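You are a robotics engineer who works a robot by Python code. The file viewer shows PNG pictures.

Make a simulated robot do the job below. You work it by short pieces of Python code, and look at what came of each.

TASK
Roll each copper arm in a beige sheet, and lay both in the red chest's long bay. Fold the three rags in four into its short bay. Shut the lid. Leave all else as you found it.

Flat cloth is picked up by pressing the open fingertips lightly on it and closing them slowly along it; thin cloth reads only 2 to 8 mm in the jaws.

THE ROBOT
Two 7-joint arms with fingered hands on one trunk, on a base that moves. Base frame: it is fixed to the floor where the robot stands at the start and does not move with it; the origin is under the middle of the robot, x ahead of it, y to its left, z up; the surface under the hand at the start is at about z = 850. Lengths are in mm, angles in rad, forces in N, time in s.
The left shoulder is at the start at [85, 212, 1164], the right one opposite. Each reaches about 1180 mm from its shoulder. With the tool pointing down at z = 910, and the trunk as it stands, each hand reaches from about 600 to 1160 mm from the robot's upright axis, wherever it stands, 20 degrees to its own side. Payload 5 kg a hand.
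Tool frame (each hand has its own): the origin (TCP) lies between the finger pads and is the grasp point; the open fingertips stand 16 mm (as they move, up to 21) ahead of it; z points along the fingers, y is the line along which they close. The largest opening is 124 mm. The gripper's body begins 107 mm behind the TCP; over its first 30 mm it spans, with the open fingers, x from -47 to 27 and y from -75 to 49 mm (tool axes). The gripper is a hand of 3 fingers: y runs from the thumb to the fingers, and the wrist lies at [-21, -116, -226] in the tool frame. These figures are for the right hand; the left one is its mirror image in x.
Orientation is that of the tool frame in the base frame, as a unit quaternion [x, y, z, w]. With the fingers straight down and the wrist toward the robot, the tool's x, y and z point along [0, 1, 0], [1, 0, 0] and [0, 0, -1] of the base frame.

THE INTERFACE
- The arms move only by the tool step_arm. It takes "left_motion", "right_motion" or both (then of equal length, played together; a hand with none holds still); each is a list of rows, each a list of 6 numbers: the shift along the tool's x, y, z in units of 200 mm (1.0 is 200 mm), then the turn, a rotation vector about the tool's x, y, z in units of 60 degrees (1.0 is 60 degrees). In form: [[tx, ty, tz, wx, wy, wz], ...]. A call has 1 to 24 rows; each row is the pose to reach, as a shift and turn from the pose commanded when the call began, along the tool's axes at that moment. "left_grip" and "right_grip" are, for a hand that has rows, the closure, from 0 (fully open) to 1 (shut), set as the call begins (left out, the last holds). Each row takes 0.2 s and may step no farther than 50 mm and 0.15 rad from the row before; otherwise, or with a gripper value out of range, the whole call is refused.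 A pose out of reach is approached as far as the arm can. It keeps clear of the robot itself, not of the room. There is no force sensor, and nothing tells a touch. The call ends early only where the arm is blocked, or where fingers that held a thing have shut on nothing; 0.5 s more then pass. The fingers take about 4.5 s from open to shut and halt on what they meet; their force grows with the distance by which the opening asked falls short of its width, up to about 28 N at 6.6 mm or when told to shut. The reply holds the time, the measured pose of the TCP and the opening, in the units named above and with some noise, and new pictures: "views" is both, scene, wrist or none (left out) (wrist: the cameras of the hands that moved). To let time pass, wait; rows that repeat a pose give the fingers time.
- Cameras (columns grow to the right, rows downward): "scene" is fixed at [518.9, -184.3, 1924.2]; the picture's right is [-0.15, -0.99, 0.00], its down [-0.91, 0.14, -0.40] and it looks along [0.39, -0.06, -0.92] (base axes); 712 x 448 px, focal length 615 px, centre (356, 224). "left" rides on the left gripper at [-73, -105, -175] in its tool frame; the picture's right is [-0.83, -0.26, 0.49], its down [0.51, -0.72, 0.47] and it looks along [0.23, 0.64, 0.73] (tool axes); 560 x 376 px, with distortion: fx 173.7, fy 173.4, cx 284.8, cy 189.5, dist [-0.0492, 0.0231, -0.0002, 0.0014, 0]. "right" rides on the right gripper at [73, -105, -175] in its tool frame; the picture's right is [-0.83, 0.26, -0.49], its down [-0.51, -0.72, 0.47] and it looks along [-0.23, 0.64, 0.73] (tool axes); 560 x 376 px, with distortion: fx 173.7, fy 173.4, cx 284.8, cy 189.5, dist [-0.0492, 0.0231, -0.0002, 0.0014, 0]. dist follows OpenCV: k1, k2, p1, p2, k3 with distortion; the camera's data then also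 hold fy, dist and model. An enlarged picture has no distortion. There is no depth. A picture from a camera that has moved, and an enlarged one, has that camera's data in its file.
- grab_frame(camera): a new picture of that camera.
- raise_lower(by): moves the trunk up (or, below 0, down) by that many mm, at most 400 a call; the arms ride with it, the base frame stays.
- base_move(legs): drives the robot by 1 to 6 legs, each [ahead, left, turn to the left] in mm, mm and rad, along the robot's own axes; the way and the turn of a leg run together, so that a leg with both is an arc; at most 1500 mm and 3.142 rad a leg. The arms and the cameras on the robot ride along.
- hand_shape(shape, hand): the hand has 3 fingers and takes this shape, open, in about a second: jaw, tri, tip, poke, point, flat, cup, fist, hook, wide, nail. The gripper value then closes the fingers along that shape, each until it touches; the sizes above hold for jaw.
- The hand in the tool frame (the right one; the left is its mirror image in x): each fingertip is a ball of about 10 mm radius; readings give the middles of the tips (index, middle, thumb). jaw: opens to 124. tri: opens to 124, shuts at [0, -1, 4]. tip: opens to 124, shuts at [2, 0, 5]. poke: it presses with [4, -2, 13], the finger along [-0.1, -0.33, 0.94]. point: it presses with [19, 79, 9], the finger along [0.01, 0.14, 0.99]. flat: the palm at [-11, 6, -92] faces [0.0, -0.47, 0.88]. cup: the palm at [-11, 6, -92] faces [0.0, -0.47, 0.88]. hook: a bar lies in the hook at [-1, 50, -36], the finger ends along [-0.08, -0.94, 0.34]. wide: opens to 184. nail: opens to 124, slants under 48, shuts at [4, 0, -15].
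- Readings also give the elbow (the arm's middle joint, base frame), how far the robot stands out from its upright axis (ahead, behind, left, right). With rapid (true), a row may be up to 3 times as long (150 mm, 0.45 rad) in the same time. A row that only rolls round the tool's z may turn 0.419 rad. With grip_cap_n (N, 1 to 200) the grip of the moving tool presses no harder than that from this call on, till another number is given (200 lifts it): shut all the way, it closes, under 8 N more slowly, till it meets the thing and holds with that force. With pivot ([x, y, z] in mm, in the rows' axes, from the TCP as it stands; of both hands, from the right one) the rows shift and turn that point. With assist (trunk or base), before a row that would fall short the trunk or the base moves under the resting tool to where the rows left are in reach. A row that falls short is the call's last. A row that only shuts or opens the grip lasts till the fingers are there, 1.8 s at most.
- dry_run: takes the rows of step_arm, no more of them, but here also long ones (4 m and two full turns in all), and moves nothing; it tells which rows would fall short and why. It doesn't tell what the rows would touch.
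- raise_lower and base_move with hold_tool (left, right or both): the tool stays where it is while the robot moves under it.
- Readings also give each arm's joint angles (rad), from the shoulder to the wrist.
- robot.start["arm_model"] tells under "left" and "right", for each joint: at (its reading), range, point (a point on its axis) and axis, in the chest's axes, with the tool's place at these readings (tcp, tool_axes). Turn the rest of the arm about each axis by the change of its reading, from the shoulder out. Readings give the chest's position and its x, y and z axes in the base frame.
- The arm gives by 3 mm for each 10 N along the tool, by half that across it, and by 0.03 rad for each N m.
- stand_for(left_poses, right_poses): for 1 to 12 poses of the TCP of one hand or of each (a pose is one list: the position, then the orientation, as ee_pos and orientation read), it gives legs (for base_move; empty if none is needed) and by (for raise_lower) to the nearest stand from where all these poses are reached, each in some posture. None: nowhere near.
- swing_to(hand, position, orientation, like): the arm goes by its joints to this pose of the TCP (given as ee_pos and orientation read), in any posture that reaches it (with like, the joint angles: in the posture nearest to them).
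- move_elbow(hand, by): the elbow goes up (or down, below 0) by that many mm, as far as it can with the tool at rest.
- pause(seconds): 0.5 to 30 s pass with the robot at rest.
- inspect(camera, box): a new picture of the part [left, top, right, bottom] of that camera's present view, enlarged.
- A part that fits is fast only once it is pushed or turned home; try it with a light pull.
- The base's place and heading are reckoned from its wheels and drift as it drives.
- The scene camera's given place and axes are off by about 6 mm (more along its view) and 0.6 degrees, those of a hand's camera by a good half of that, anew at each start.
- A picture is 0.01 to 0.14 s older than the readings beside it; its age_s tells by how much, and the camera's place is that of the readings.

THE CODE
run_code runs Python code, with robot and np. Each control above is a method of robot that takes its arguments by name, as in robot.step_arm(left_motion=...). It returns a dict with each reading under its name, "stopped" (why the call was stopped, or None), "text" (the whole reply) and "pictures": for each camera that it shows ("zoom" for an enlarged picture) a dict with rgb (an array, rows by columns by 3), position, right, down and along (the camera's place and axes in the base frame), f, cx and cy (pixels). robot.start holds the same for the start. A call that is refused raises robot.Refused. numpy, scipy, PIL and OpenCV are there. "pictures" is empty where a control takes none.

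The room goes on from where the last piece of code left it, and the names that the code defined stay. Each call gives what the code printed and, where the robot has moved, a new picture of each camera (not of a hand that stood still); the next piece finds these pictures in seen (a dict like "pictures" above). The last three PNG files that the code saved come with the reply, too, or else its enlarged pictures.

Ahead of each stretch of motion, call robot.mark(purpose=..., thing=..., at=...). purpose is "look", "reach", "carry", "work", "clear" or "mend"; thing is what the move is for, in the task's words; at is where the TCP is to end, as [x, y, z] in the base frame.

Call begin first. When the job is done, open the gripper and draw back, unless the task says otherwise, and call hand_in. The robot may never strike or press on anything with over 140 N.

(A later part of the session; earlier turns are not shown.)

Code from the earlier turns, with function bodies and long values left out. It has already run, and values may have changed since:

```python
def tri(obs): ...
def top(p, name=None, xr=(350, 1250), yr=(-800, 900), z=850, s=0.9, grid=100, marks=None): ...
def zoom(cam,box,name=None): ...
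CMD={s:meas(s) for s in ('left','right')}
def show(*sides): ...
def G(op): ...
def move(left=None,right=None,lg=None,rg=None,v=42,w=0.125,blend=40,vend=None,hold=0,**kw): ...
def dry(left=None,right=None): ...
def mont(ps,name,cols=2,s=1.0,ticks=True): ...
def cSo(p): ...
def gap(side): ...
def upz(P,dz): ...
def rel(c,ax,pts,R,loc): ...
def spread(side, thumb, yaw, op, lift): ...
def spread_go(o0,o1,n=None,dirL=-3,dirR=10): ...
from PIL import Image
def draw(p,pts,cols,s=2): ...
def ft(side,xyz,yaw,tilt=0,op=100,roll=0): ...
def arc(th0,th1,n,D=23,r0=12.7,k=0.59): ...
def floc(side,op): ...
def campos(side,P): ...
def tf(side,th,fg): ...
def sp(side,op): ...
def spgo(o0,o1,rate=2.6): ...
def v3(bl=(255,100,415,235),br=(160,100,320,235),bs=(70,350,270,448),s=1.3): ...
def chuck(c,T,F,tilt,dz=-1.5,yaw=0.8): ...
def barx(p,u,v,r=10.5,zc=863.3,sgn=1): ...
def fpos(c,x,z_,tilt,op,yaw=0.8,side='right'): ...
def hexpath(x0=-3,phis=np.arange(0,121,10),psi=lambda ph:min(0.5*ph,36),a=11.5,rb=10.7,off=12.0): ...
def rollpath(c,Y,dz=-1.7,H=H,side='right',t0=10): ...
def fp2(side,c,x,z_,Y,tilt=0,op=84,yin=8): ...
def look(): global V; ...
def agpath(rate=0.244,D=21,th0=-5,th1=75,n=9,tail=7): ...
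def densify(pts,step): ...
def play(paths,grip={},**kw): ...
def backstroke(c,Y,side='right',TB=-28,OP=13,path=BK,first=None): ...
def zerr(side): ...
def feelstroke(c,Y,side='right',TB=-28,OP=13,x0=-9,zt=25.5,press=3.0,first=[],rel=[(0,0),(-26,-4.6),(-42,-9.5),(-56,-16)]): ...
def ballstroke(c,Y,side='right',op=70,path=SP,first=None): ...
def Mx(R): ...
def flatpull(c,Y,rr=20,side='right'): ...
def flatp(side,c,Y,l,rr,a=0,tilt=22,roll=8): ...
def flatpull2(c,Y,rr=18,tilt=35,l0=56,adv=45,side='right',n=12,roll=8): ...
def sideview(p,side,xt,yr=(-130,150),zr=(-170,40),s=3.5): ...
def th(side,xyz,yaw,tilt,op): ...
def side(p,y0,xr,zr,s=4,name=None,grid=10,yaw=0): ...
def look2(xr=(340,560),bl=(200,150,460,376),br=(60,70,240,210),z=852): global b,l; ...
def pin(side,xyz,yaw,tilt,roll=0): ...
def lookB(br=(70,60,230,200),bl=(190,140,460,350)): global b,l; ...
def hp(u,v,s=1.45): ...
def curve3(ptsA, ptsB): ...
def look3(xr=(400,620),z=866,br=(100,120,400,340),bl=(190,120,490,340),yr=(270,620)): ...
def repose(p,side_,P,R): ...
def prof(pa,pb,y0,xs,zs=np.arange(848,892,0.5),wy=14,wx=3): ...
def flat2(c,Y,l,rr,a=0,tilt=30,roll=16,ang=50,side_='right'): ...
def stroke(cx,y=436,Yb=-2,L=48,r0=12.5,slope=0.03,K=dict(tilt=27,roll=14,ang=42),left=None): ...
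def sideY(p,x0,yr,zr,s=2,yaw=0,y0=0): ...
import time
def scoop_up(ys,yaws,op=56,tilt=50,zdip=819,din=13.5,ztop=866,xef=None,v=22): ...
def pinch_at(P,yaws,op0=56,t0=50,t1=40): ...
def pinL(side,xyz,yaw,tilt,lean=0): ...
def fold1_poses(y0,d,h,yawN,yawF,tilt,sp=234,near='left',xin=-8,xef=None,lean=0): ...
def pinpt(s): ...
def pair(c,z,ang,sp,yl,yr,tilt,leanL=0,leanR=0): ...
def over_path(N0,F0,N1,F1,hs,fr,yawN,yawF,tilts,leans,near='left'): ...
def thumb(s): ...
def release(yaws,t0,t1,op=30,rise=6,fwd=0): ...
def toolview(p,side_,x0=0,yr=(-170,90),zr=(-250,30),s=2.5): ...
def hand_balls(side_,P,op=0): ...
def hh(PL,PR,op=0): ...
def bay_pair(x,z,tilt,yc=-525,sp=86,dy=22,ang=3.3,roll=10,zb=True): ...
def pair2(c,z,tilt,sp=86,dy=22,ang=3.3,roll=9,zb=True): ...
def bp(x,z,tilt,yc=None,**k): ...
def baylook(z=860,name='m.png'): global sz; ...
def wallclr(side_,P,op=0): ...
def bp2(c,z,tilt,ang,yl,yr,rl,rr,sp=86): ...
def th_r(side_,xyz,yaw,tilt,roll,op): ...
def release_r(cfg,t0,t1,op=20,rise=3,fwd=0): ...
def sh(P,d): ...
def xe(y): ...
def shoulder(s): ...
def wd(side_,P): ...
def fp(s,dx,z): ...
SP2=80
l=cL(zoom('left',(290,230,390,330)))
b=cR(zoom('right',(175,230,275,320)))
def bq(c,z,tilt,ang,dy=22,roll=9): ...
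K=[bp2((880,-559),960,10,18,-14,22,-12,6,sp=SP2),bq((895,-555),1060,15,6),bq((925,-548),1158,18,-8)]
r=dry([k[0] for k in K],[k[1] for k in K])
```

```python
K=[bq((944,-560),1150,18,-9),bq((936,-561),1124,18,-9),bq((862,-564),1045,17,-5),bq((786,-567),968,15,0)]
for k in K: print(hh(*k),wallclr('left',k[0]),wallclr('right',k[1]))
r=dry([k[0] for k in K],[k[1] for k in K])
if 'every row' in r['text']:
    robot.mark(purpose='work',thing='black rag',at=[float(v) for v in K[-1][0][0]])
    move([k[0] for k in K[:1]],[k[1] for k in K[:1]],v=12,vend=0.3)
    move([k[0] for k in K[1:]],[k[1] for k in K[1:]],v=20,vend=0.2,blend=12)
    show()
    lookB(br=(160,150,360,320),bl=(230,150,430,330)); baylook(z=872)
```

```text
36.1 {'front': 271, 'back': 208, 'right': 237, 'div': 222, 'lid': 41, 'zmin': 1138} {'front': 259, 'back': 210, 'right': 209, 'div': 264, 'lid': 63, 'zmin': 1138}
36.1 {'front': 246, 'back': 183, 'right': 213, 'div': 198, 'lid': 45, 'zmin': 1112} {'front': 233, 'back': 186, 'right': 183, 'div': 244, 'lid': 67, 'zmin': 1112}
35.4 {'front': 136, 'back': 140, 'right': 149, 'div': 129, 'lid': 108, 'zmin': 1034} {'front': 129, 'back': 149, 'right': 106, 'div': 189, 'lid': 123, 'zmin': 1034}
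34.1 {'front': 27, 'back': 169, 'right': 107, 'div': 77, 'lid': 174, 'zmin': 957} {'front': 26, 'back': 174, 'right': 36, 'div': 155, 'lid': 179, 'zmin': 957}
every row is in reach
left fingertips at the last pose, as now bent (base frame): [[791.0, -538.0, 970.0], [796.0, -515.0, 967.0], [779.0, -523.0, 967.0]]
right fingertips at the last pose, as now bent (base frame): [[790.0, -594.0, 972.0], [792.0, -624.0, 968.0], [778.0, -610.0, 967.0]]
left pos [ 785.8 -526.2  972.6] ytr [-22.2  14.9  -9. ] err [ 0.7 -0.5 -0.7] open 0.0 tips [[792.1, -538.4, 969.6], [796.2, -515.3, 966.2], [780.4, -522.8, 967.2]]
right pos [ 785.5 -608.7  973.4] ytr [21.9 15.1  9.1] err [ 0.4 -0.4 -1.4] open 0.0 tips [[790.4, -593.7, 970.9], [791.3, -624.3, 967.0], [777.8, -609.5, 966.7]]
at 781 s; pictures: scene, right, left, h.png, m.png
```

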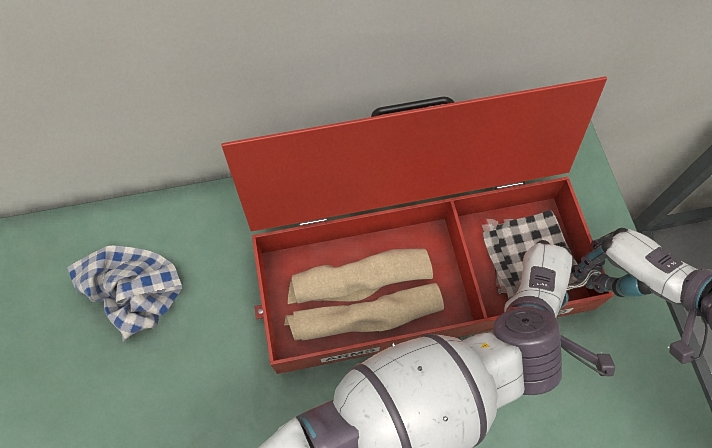

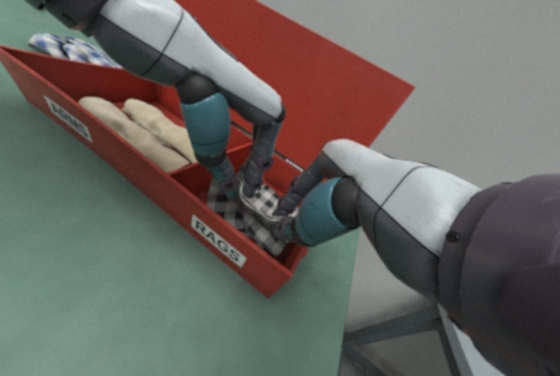

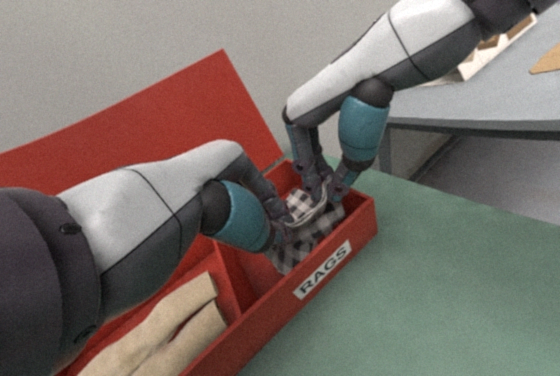

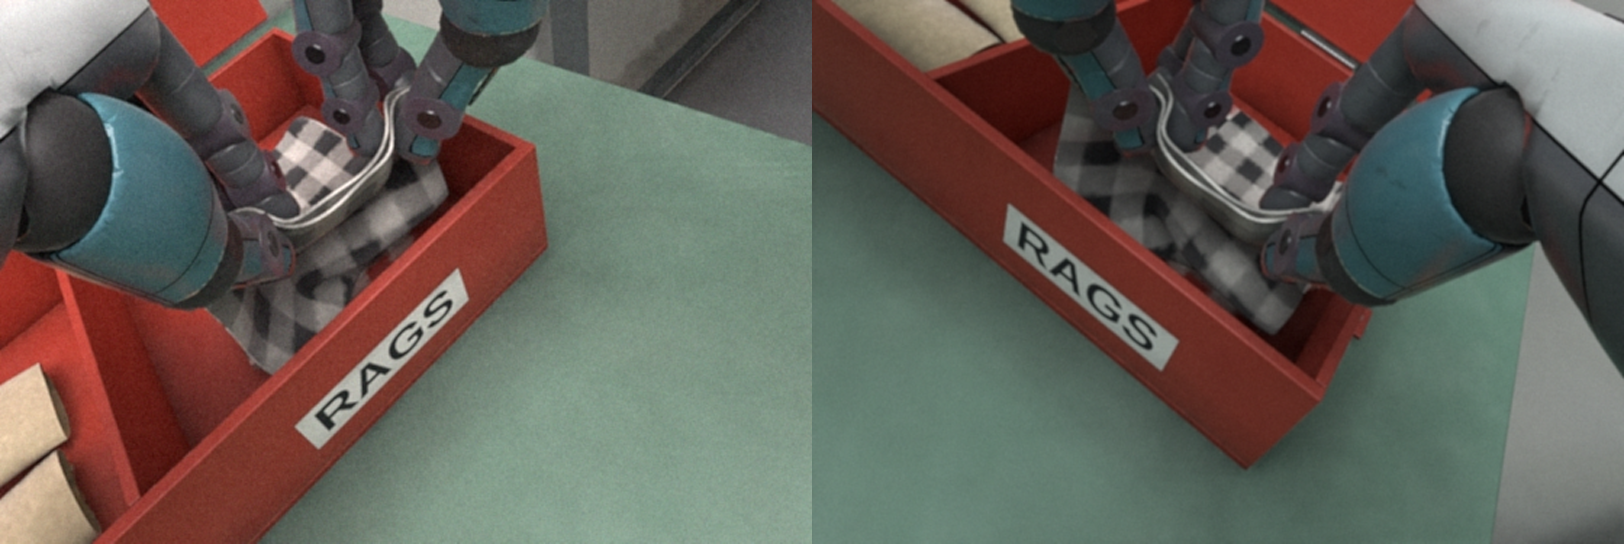

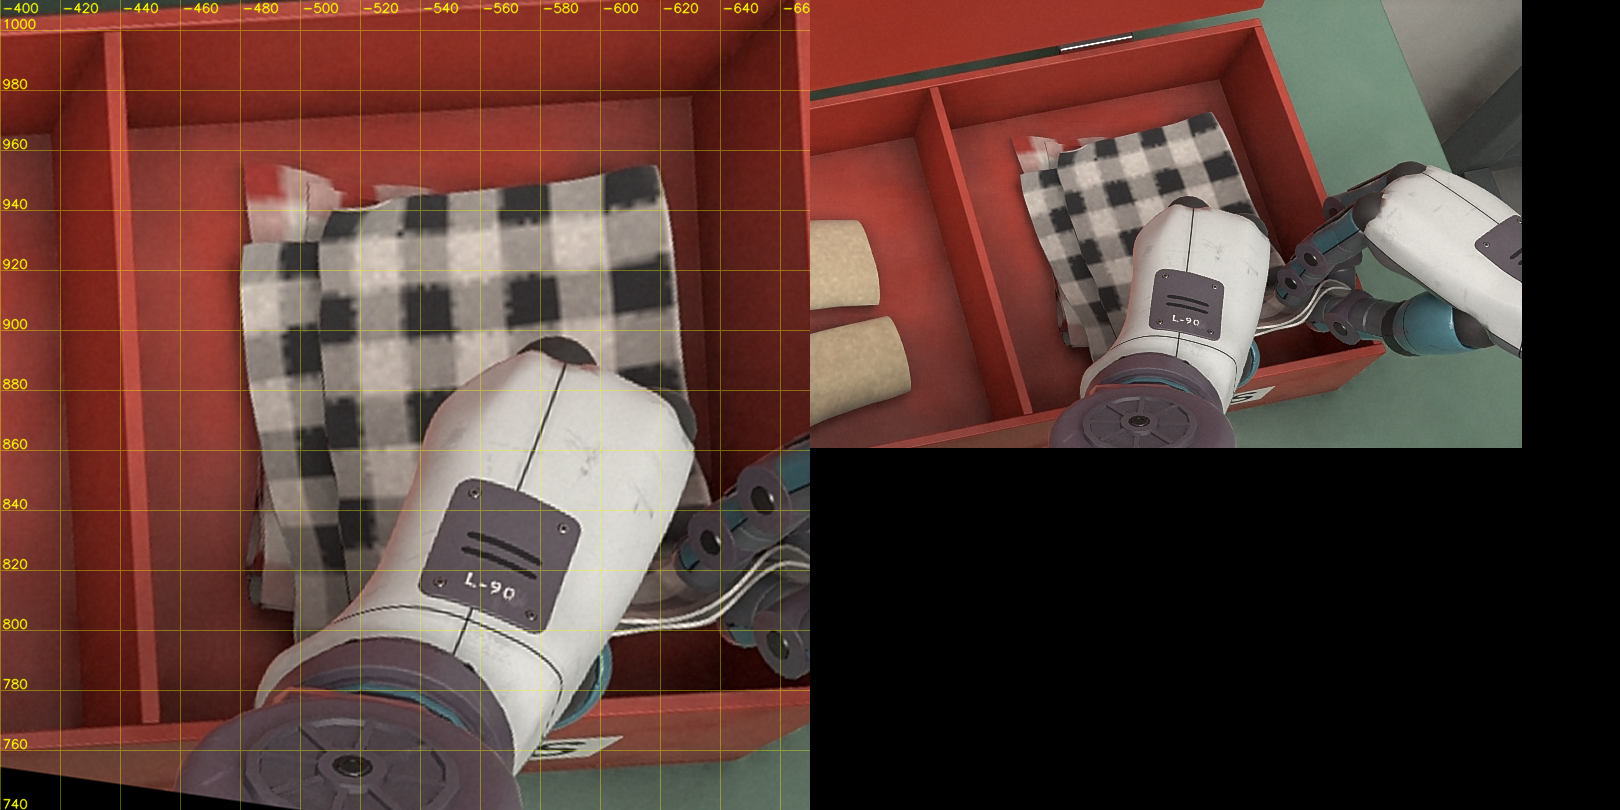

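```python
K=[bp2((826,-565),978,13,3,-20,22,-10,8,sp=SP2),bp2((876,-561),950,10,7,-19,19,-11,7,sp=SP2),bp2((905,-559),914,9,9,-19,18,-11,6,sp=SP2),bp2((912,-558),898,9,9,-19,18,-11,6,sp=SP2)]
print(hh(*K[-1]),wallclr('left',K[-1][0]),wallclr('right',K[-1][1]))
move([k[0] for k in K],[k[1] for k in K],v=20,vend=0.2,blend=20)
show()
lookB(br=(140,130,420,376),bl=(180,130,460,376)); baylook(z=878)
```

```text
25.9 {'front': 94, 'back': 30, 'right': 101, 'div': 51, 'lid': 38, 'zmin': 887} {'front': 99, 'back': 24, 'right': 17, 'div': 143, 'lid': 32, 'zmin': 888}
left pos [ 906.3 -517.6  902.9] ytr [-19.    9.1 -11. ] err [ 0.9 -0.3 -0.5] open 0.0 tips [[912.7, -529.6, 899.2], [915.5, -506.3, 895.5], [900.2, -514.4, 898.1]]
right pos [ 918.5 -598.1  903.8] ytr [18.2  9.   6.4] err [ 0.7  0.2 -1.1] open 0.0 tips [[923.9, -583.6, 899.7], [923.0, -614.4, 898.3], [910.3, -599.0, 897.9]]
at 784 s; pictures: scene, right, left, h.png, m.png
```

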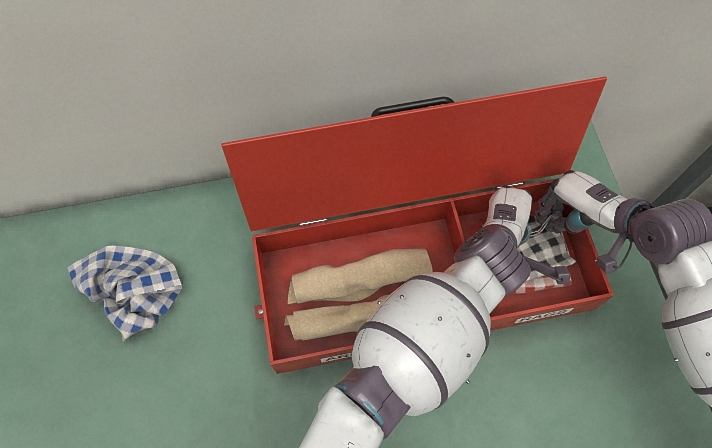

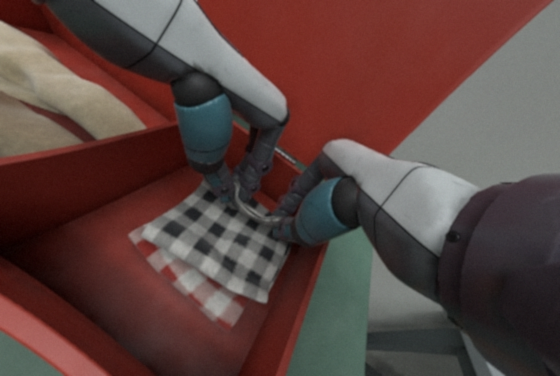

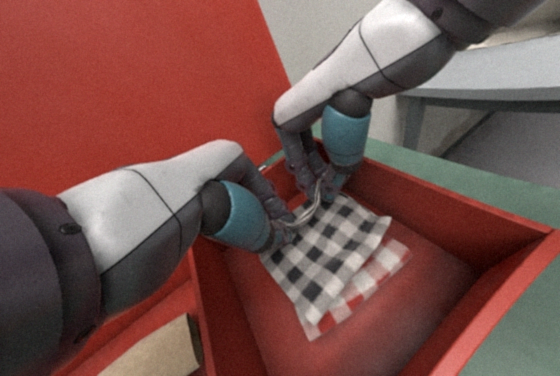

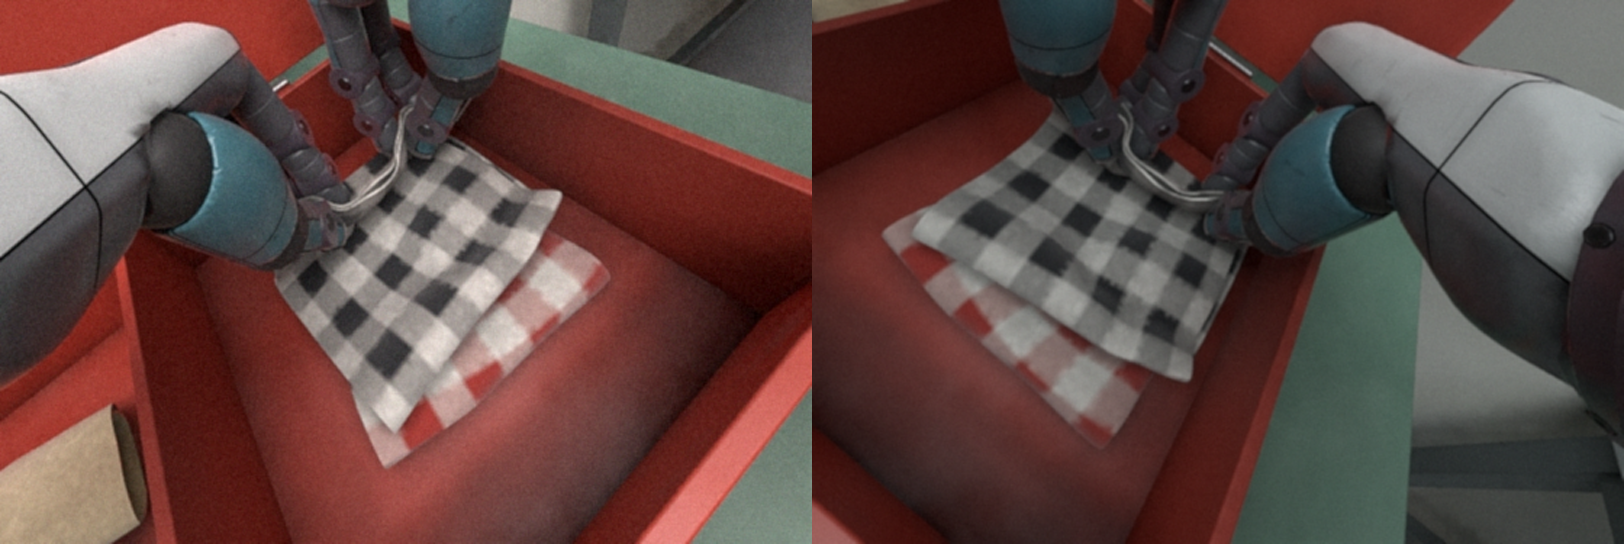

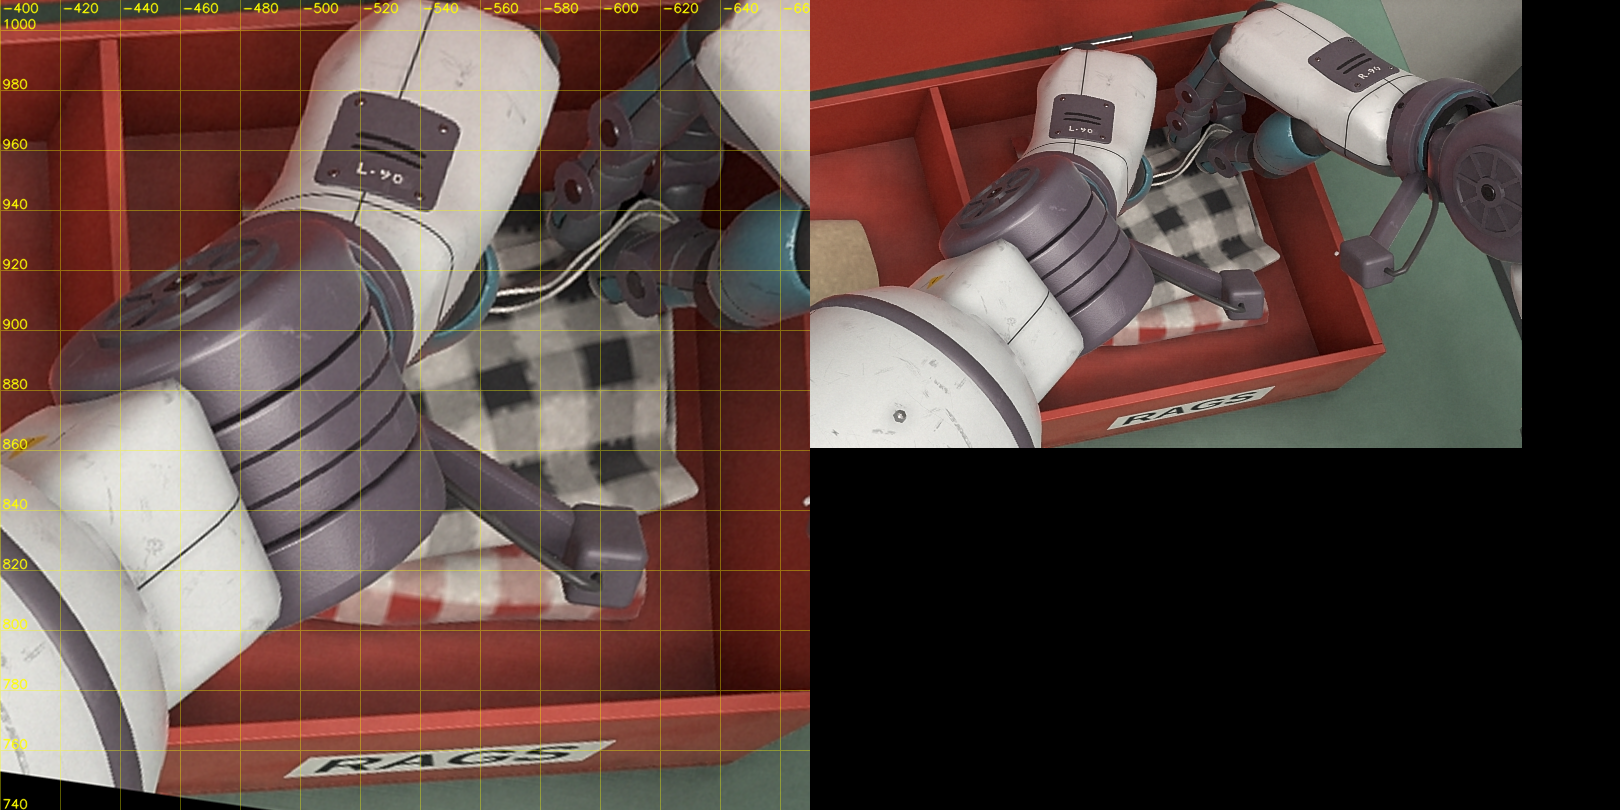

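```python
robot.mark(purpose='mend',thing='black rag',at=[888,-518,903])
K=[bp2((885,-560),945,10,8,-19,19,-11,7,sp=SP2),bp2((826,-565),978,13,4,-20,22,-10,8,sp=SP2),bq((786,-567),960,13,3)]
for k in K: print(hh(*k),wallclr('left',k[0]),wallclr('right',k[1]))
move([k[0] for k in K],[k[1] for k in K],v=22,vend=0.2,blend=20)
baylook(z=872,name='t.png')
K=[bp2((820,-565),950,8,5,-20,21,-11,8,sp=SP2),bp2((866,-561),926,3,8,-19,19,-12,8,sp=SP2),bp2((893,-559),899,0,9,-19,18,-12,8,sp=SP2)]
for k in K: print(hh(*k),wallclr('left',k[0]),wallclr('right',k[1]))
r=dry([k[0] for k in K],[k[1] for k in K])
lookB(br=(160,150,360,320),bl=(230,150,430,330))
```

```text
32.5 {'front': 86, 'back': 72, 'right': 104, 'div': 68, 'lid': 73, 'zmin': 934} {'front': 90, 'back': 67, 'right': 23, 'div': 149, 'lid': 68, 'zmin': 935}
33.5 {'front': 58, 'back': 138, 'right': 111, 'div': 81, 'lid': 137, 'zmin': 967} {'front': 59, 'back': 137, 'right': 44, 'div': 158, 'lid': 137, 'zmin': 967}
32.8 {'front': 19, 'back': 168, 'right': 105, 'div': 74, 'lid': 174, 'zmin': 949} {'front': 20, 'back': 167, 'right': 30, 'div': 153, 'lid': 174, 'zmin': 949}
31.4 {'front': 35, 'back': 129, 'right': 103, 'div': 71, 'lid': 135, 'zmin': 938} {'front': 37, 'back': 128, 'right': 24, 'div': 151, 'lid': 134, 'zmin': 939}
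29.4 {'front': 66, 'back': 76, 'right': 101, 'div': 64, 'lid': 79, 'zmin': 913} {'front': 71, 'back': 71, 'right': 21, 'div': 146, 'lid': 76, 'zmin': 915}
23.1 {'front': 85, 'back': 41, 'right': 98, 'div': 55, 'lid': 43, 'zmin': 886} {'front': 90, 'back': 35, 'right': 18, 'div': 142, 'lid': 39, 'zmin': 887}
every row is in reach
left fingertips at the last pose, as now bent (base frame): [[892.0, -530.0, 899.0], [896.0, -508.0, 896.0], [880.0, -515.0, 900.0]]
right fingertips at the last pose, as now bent (base frame): [[905.0, -585.0, 901.0], [904.0, -615.0, 900.0], [891.0, -601.0, 901.0]]
at 788 s; pictures: scene, right, left, t.png, h.png
```

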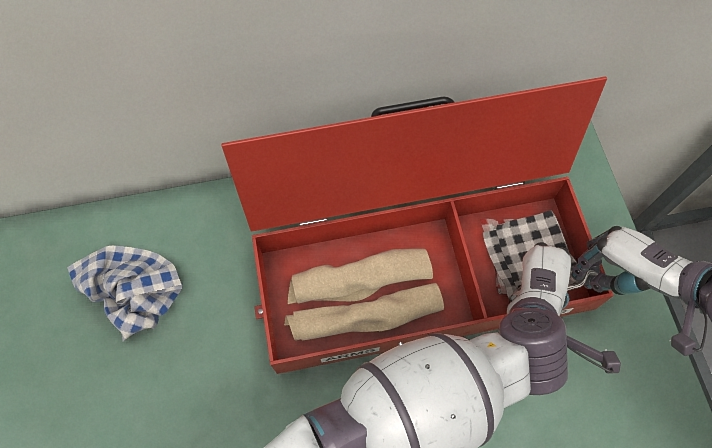

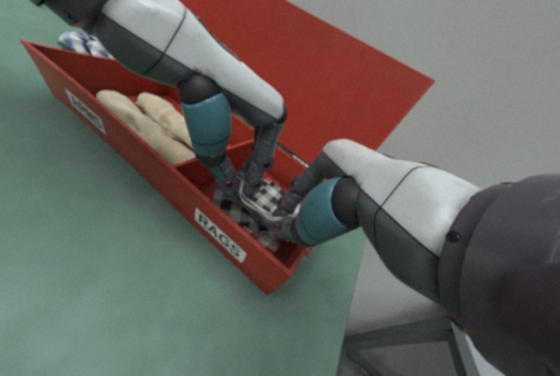

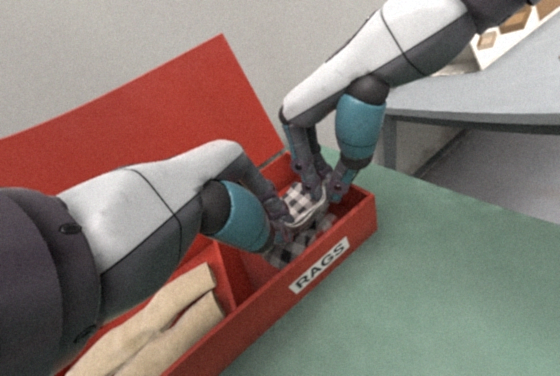

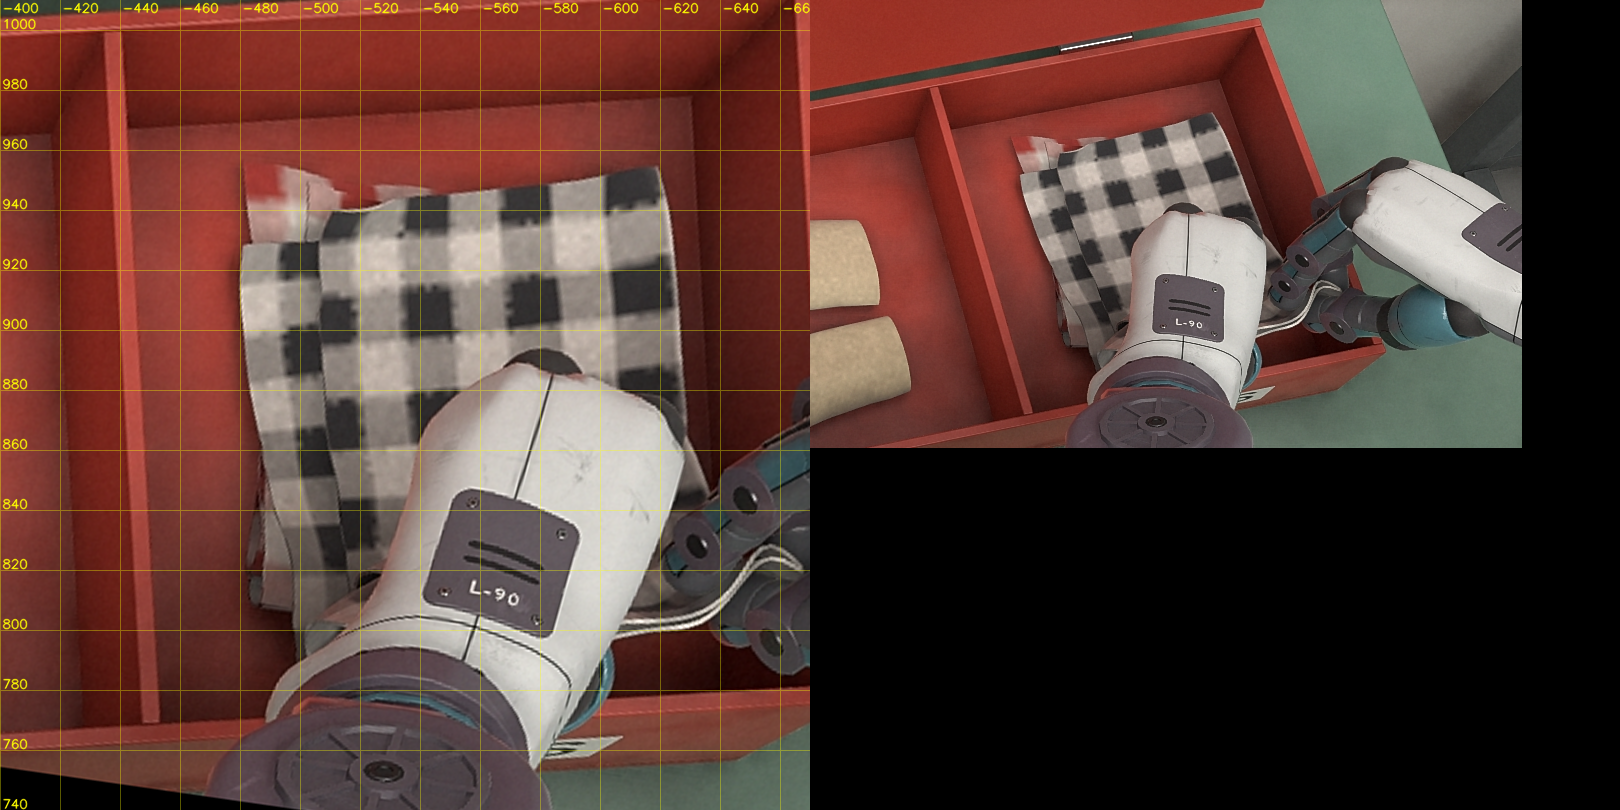

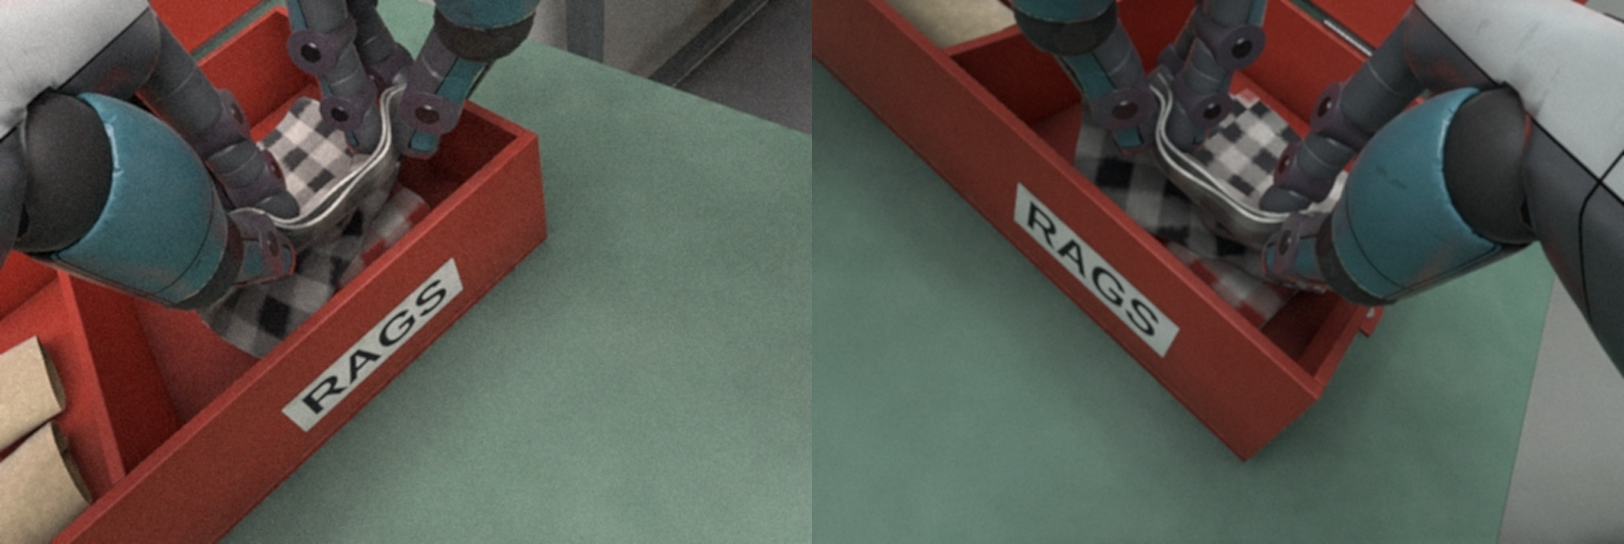

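```python
K=[bp2((815,-565),946,8,6,-20,21,-11,8,sp=SP2),bp2((866,-561),924,3,11,-18,19,-12,8,sp=SP2),bp2((898,-559),899,0,13,-17,18,-12,8,sp=SP2)]
for k in K: print(hh(*k),wallclr('left',k[0]),wallclr('right',k[1]))
move([k[0] for k in K],[k[1] for k in K],v=18,vend=0.2,blend=20)
show()
lookB(br=(140,130,420,376),bl=(180,130,460,376)); baylook(z=878)
```

```text
31.4 {'front': 28, 'back': 133, 'right': 102, 'div': 70, 'lid': 140, 'zmin': 934} {'front': 31, 'back': 131, 'right': 22, 'div': 150, 'lid': 138, 'zmin': 935}
27.2 {'front': 63, 'back': 78, 'right': 101, 'div': 64, 'lid': 81, 'zmin': 911} {'front': 72, 'back': 68, 'right': 21, 'div': 146, 'lid': 73, 'zmin': 913}
19.2 {'front': 87, 'back': 39, 'right': 99, 'div': 56, 'lid': 41, 'zmin': 886} {'front': 98, 'back': 28, 'right': 18, 'div': 142, 'lid': 31, 'zmin': 887}
left pos [ 889.6 -519.5  903.1] ytr [-17.2   0.1 -12. ] err [ 0.1 -0.5 -1.3] open 0.0 tips [[895.3, -531.3, 898.1], [897.6, -507.9, 894.7], [882.9, -516.1, 899.3]]
right pos [ 907.2 -599.2  905.2] ytr [18.3  0.1  8.3] err [-0.2 -0.5 -0.7] open 0.0 tips [[911.6, -584.7, 900.1], [911.2, -615.5, 899.3], [898.2, -600.3, 900.6]]
at 795 s; pictures: scene, right, left, h.png, m.png
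```

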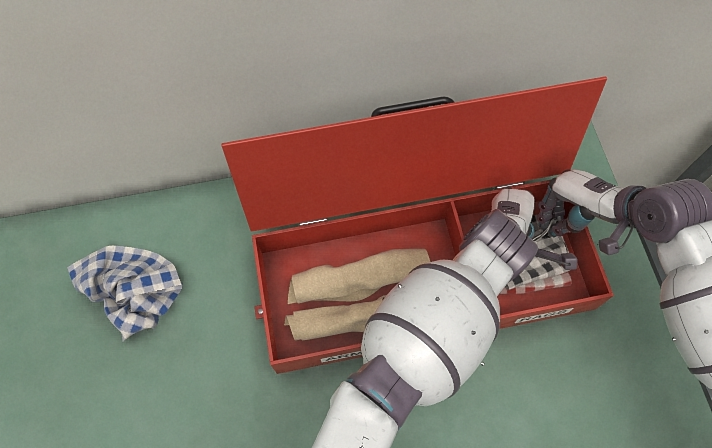

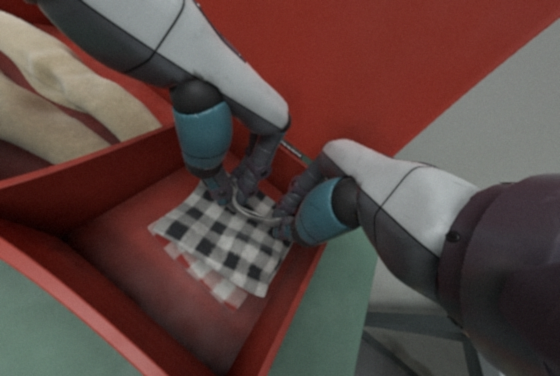

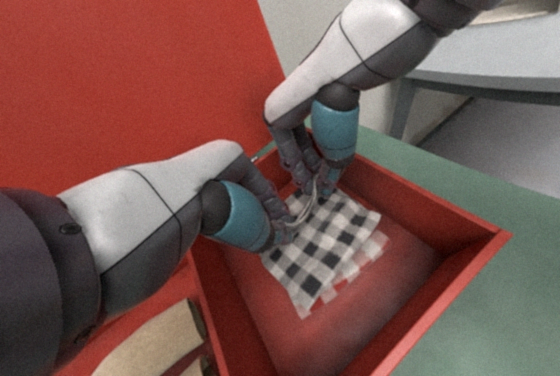

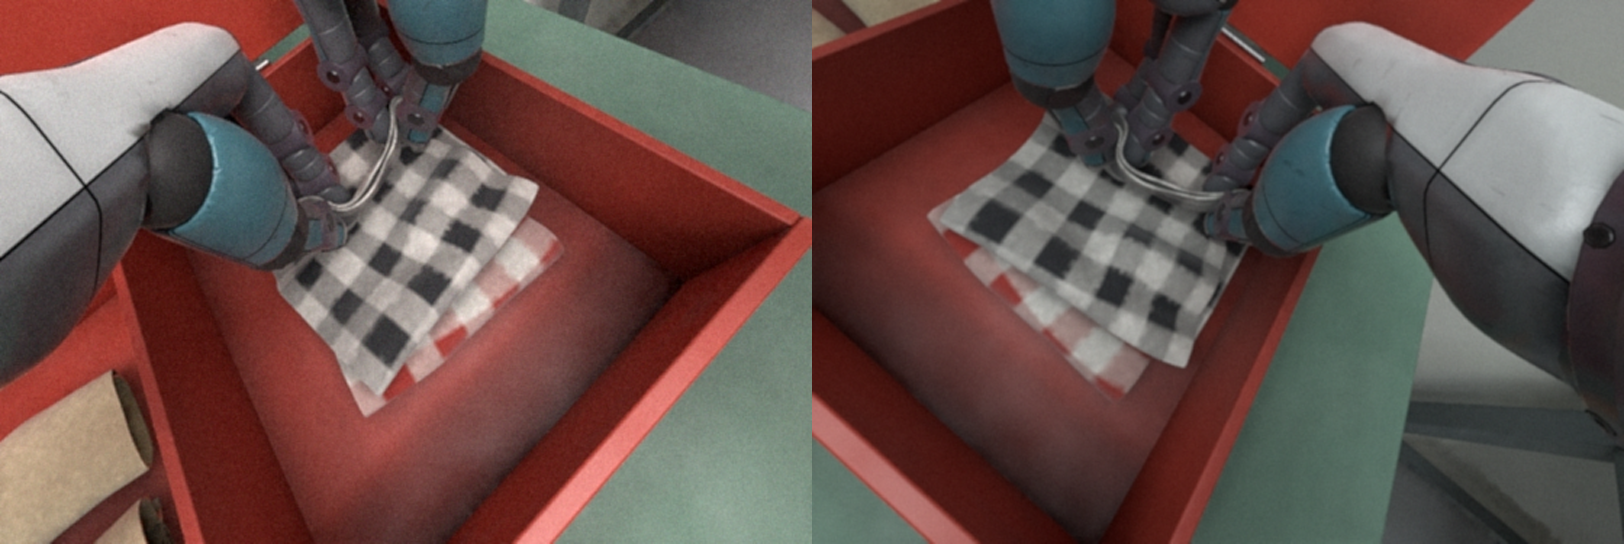

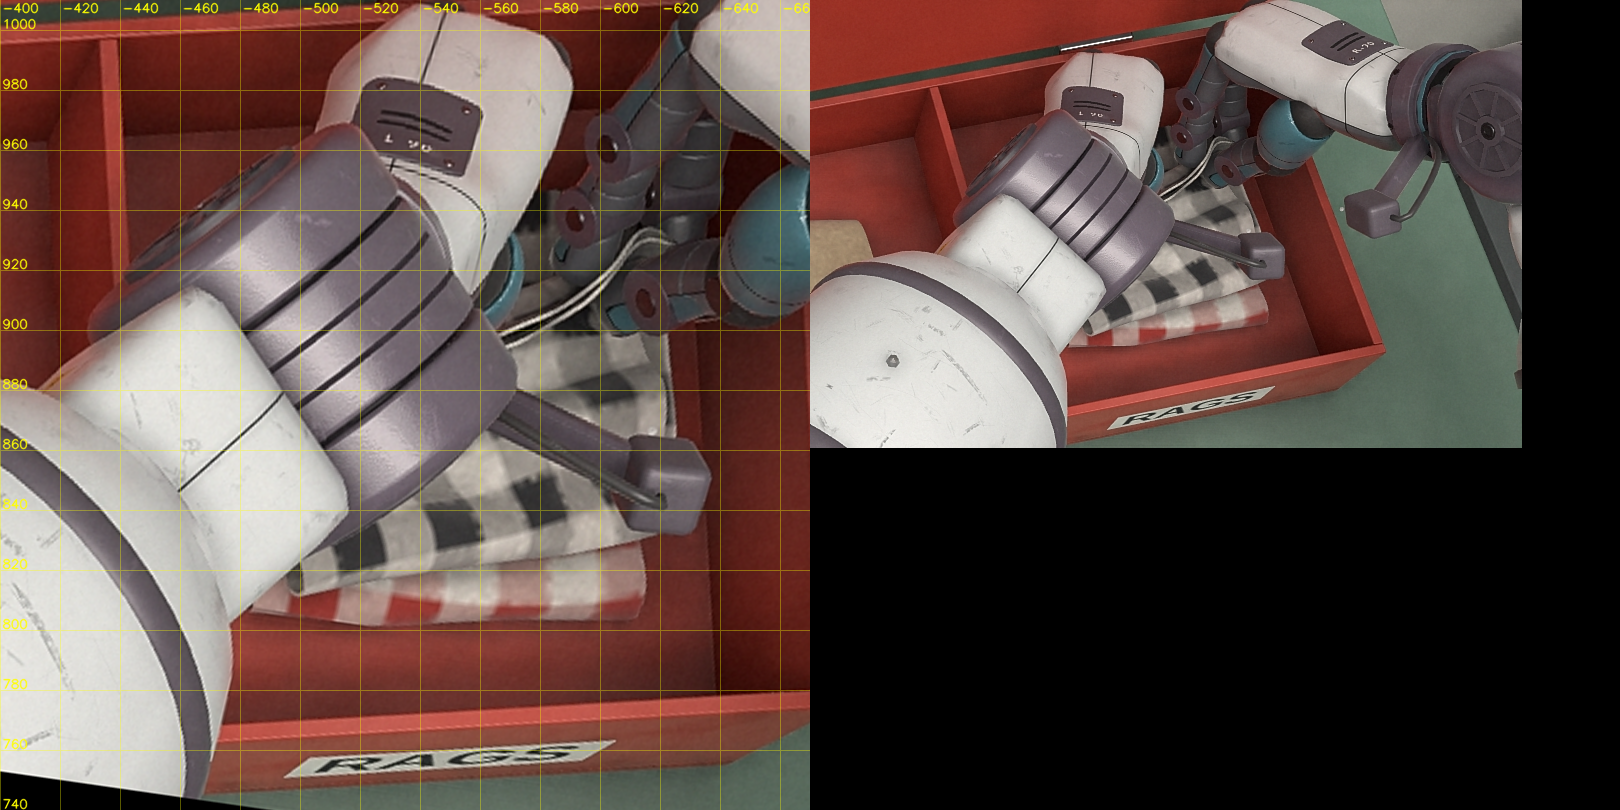

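```python
pa=release_r({'left':(-17,-12),'right':(18,8)},0,12,op=20,rise=0,fwd=2)
print(wallclr('left',pa['left'][-1],20),wallclr('right',pa['right'][-1],20),hh(pa['left'][-1],pa['right'][-1],20))
robot.mark(purpose='clear',thing='black rag',at=[float(v) for v in pa['left'][-1][0]])
if min(list(wallclr('left',pa['left'][-1],20).values())+list(wallclr('right',pa['right'][-1],20).values()))>10:
    play(pa,{'left':G(20),'right':G(20)})
    show(); lookB(br=(180,140,380,310),bl=(200,140,400,320)); baylook(z=878)
```

```text
{'front': 82, 'back': 32, 'right': 97, 'div': 54, 'lid': 40, 'zmin': 891} {'front': 93, 'back': 20, 'right': 17, 'div': 141, 'lid': 28, 'zmin': 891} 26.5
left pos [ 900.8 -521.1  906.9] ytr [-17.   11.9 -12.1] err [ 0.5  0.2 -1.3] open 20.2 tips [[917.8, -535.4, 908.4], [924.5, -512.7, 902.4], [880.9, -516.3, 899.2]]
right pos [ 918.1 -596.   908.5] ytr [17.8 11.9  7.9] err [ 0.1 -0.4 -1.3] open 19.4 tips [[935.3, -581.6, 908.3], [942.3, -603.3, 905.3], [899.3, -601.7, 900.5]]
at 797 s; pictures: scene, right, left, h.png, m.png
```

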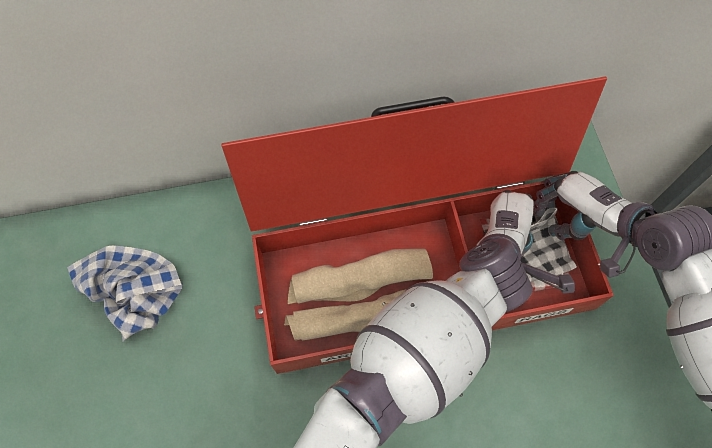

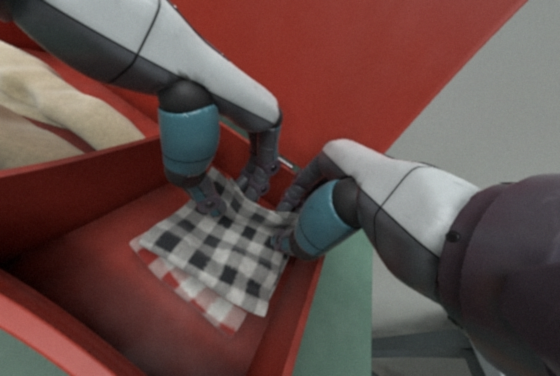

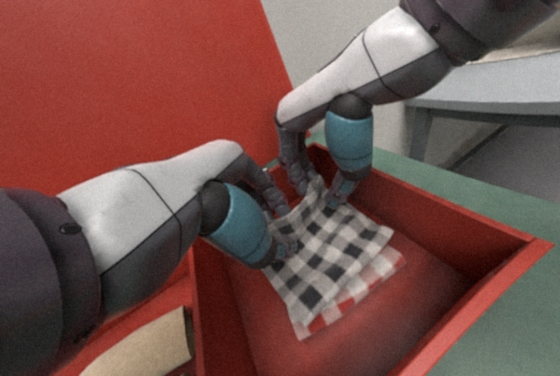

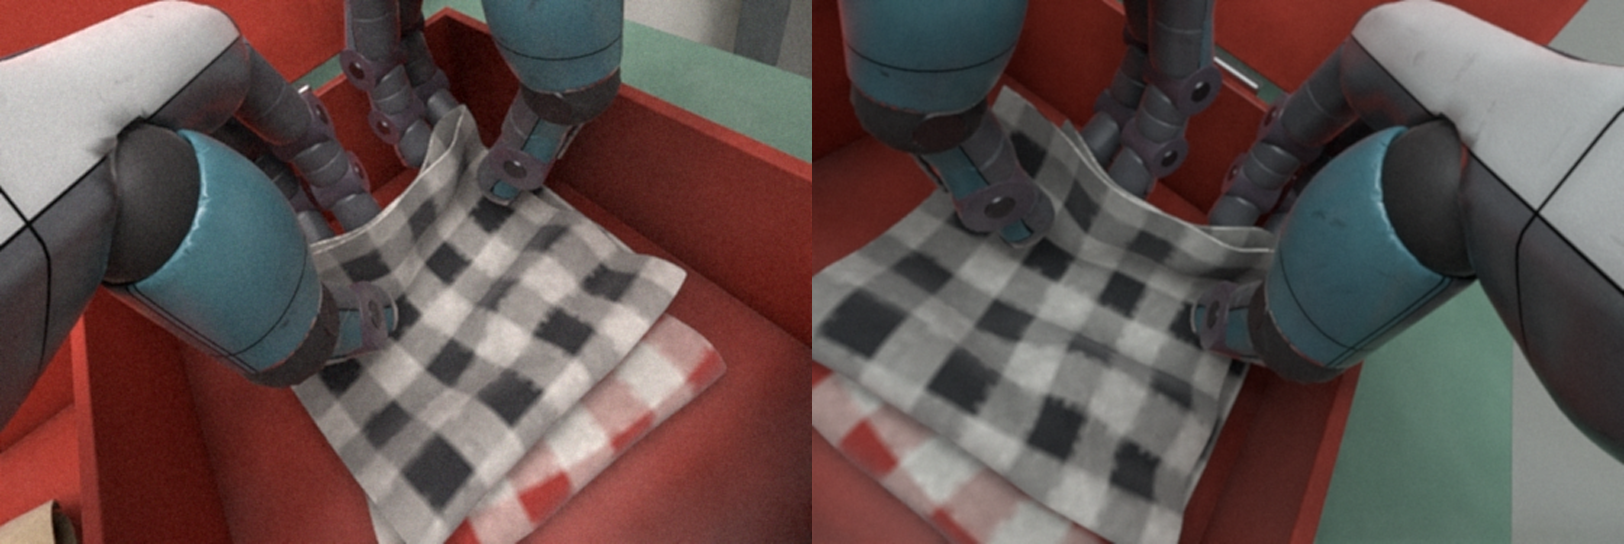

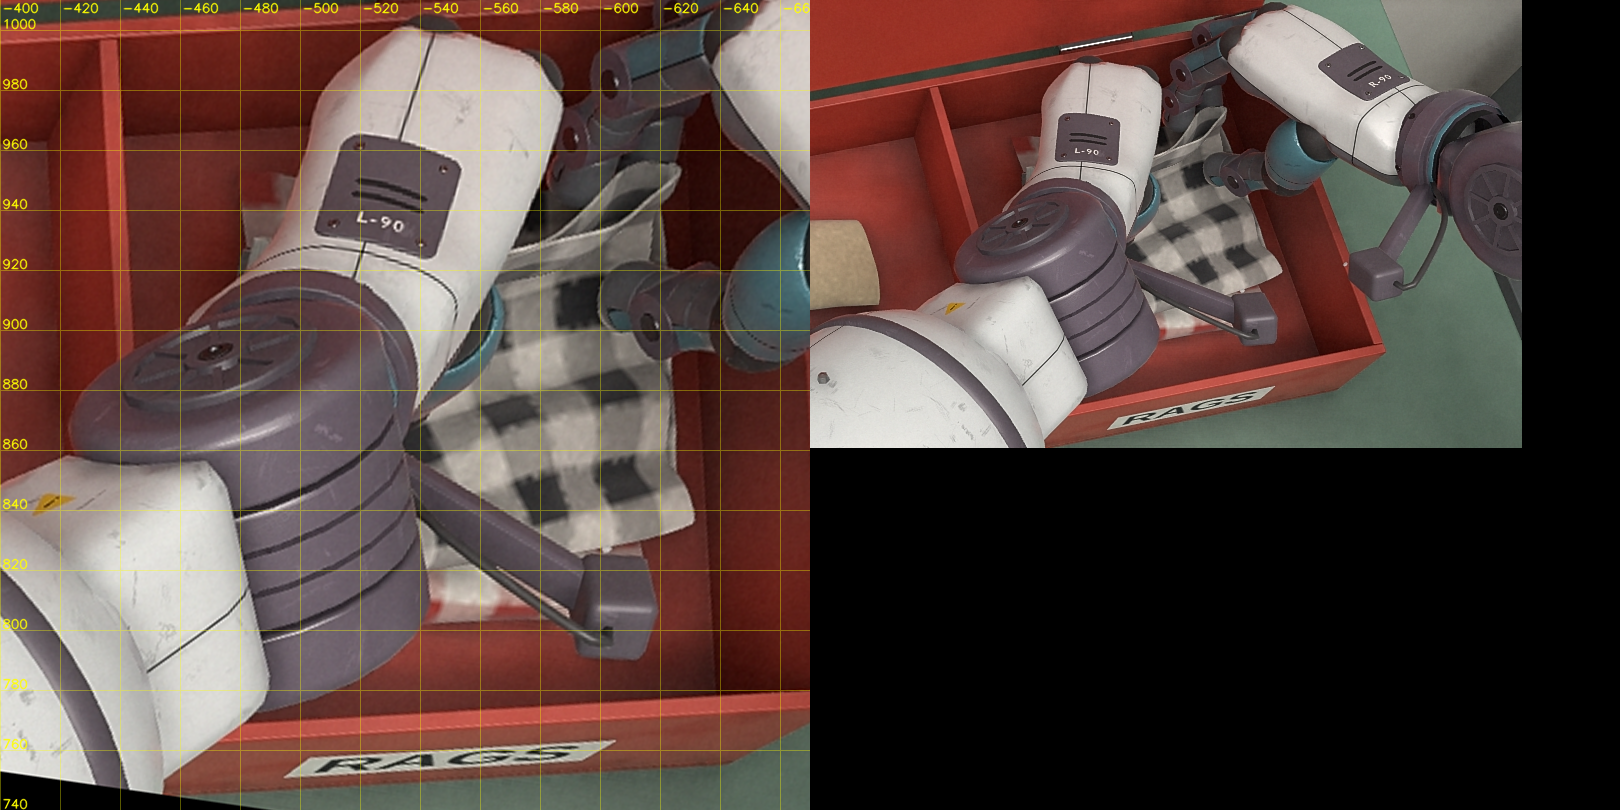

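```python
WL=[sh(CMD['left'],(4,0,22)),sh(CMD['left'],(-4,0,75)),pin('left',(790,-420,1030),-20,12,-5)]
WR=[sh(CMD['right'],(3,0,22)),sh(CMD['right'],(-5,0,75)),pin('right',(740,-600,1030),15,12,4)]
print([hh(a,b_,20) for a,b_ in zip(WL,WR)])
r=dry(WL,WR)
if 'every row' in r['text']:
    move(WL,WR,v=30,blend=20,vend=0.5)
    baylook(z=882,name='t.png')
    lookB(br=(150,140,330,280),bl=(270,140,450,280))
    sb=cSo(zoom('scene',(55,235,195,350))); Image.fromarray(sb['rgb']).resize((1424,896),Image.BICUBIC).save('s.png')
```

```text
[26.4, 26.4, 111.2]
every row is in reach
left fingertips at the last pose, as now bent (base frame): [[806.0, -435.0, 1034.0], [814.0, -412.0, 1032.0], [770.0, -414.0, 1027.0]]
right fingertips at the last pose, as now bent (base frame): [[757.0, -588.0, 1034.0], [764.0, -611.0, 1032.0], [720.0, -606.0, 1027.0]]
at 800 s; pictures: scene, right, left, t.png, h.png, s.png
```

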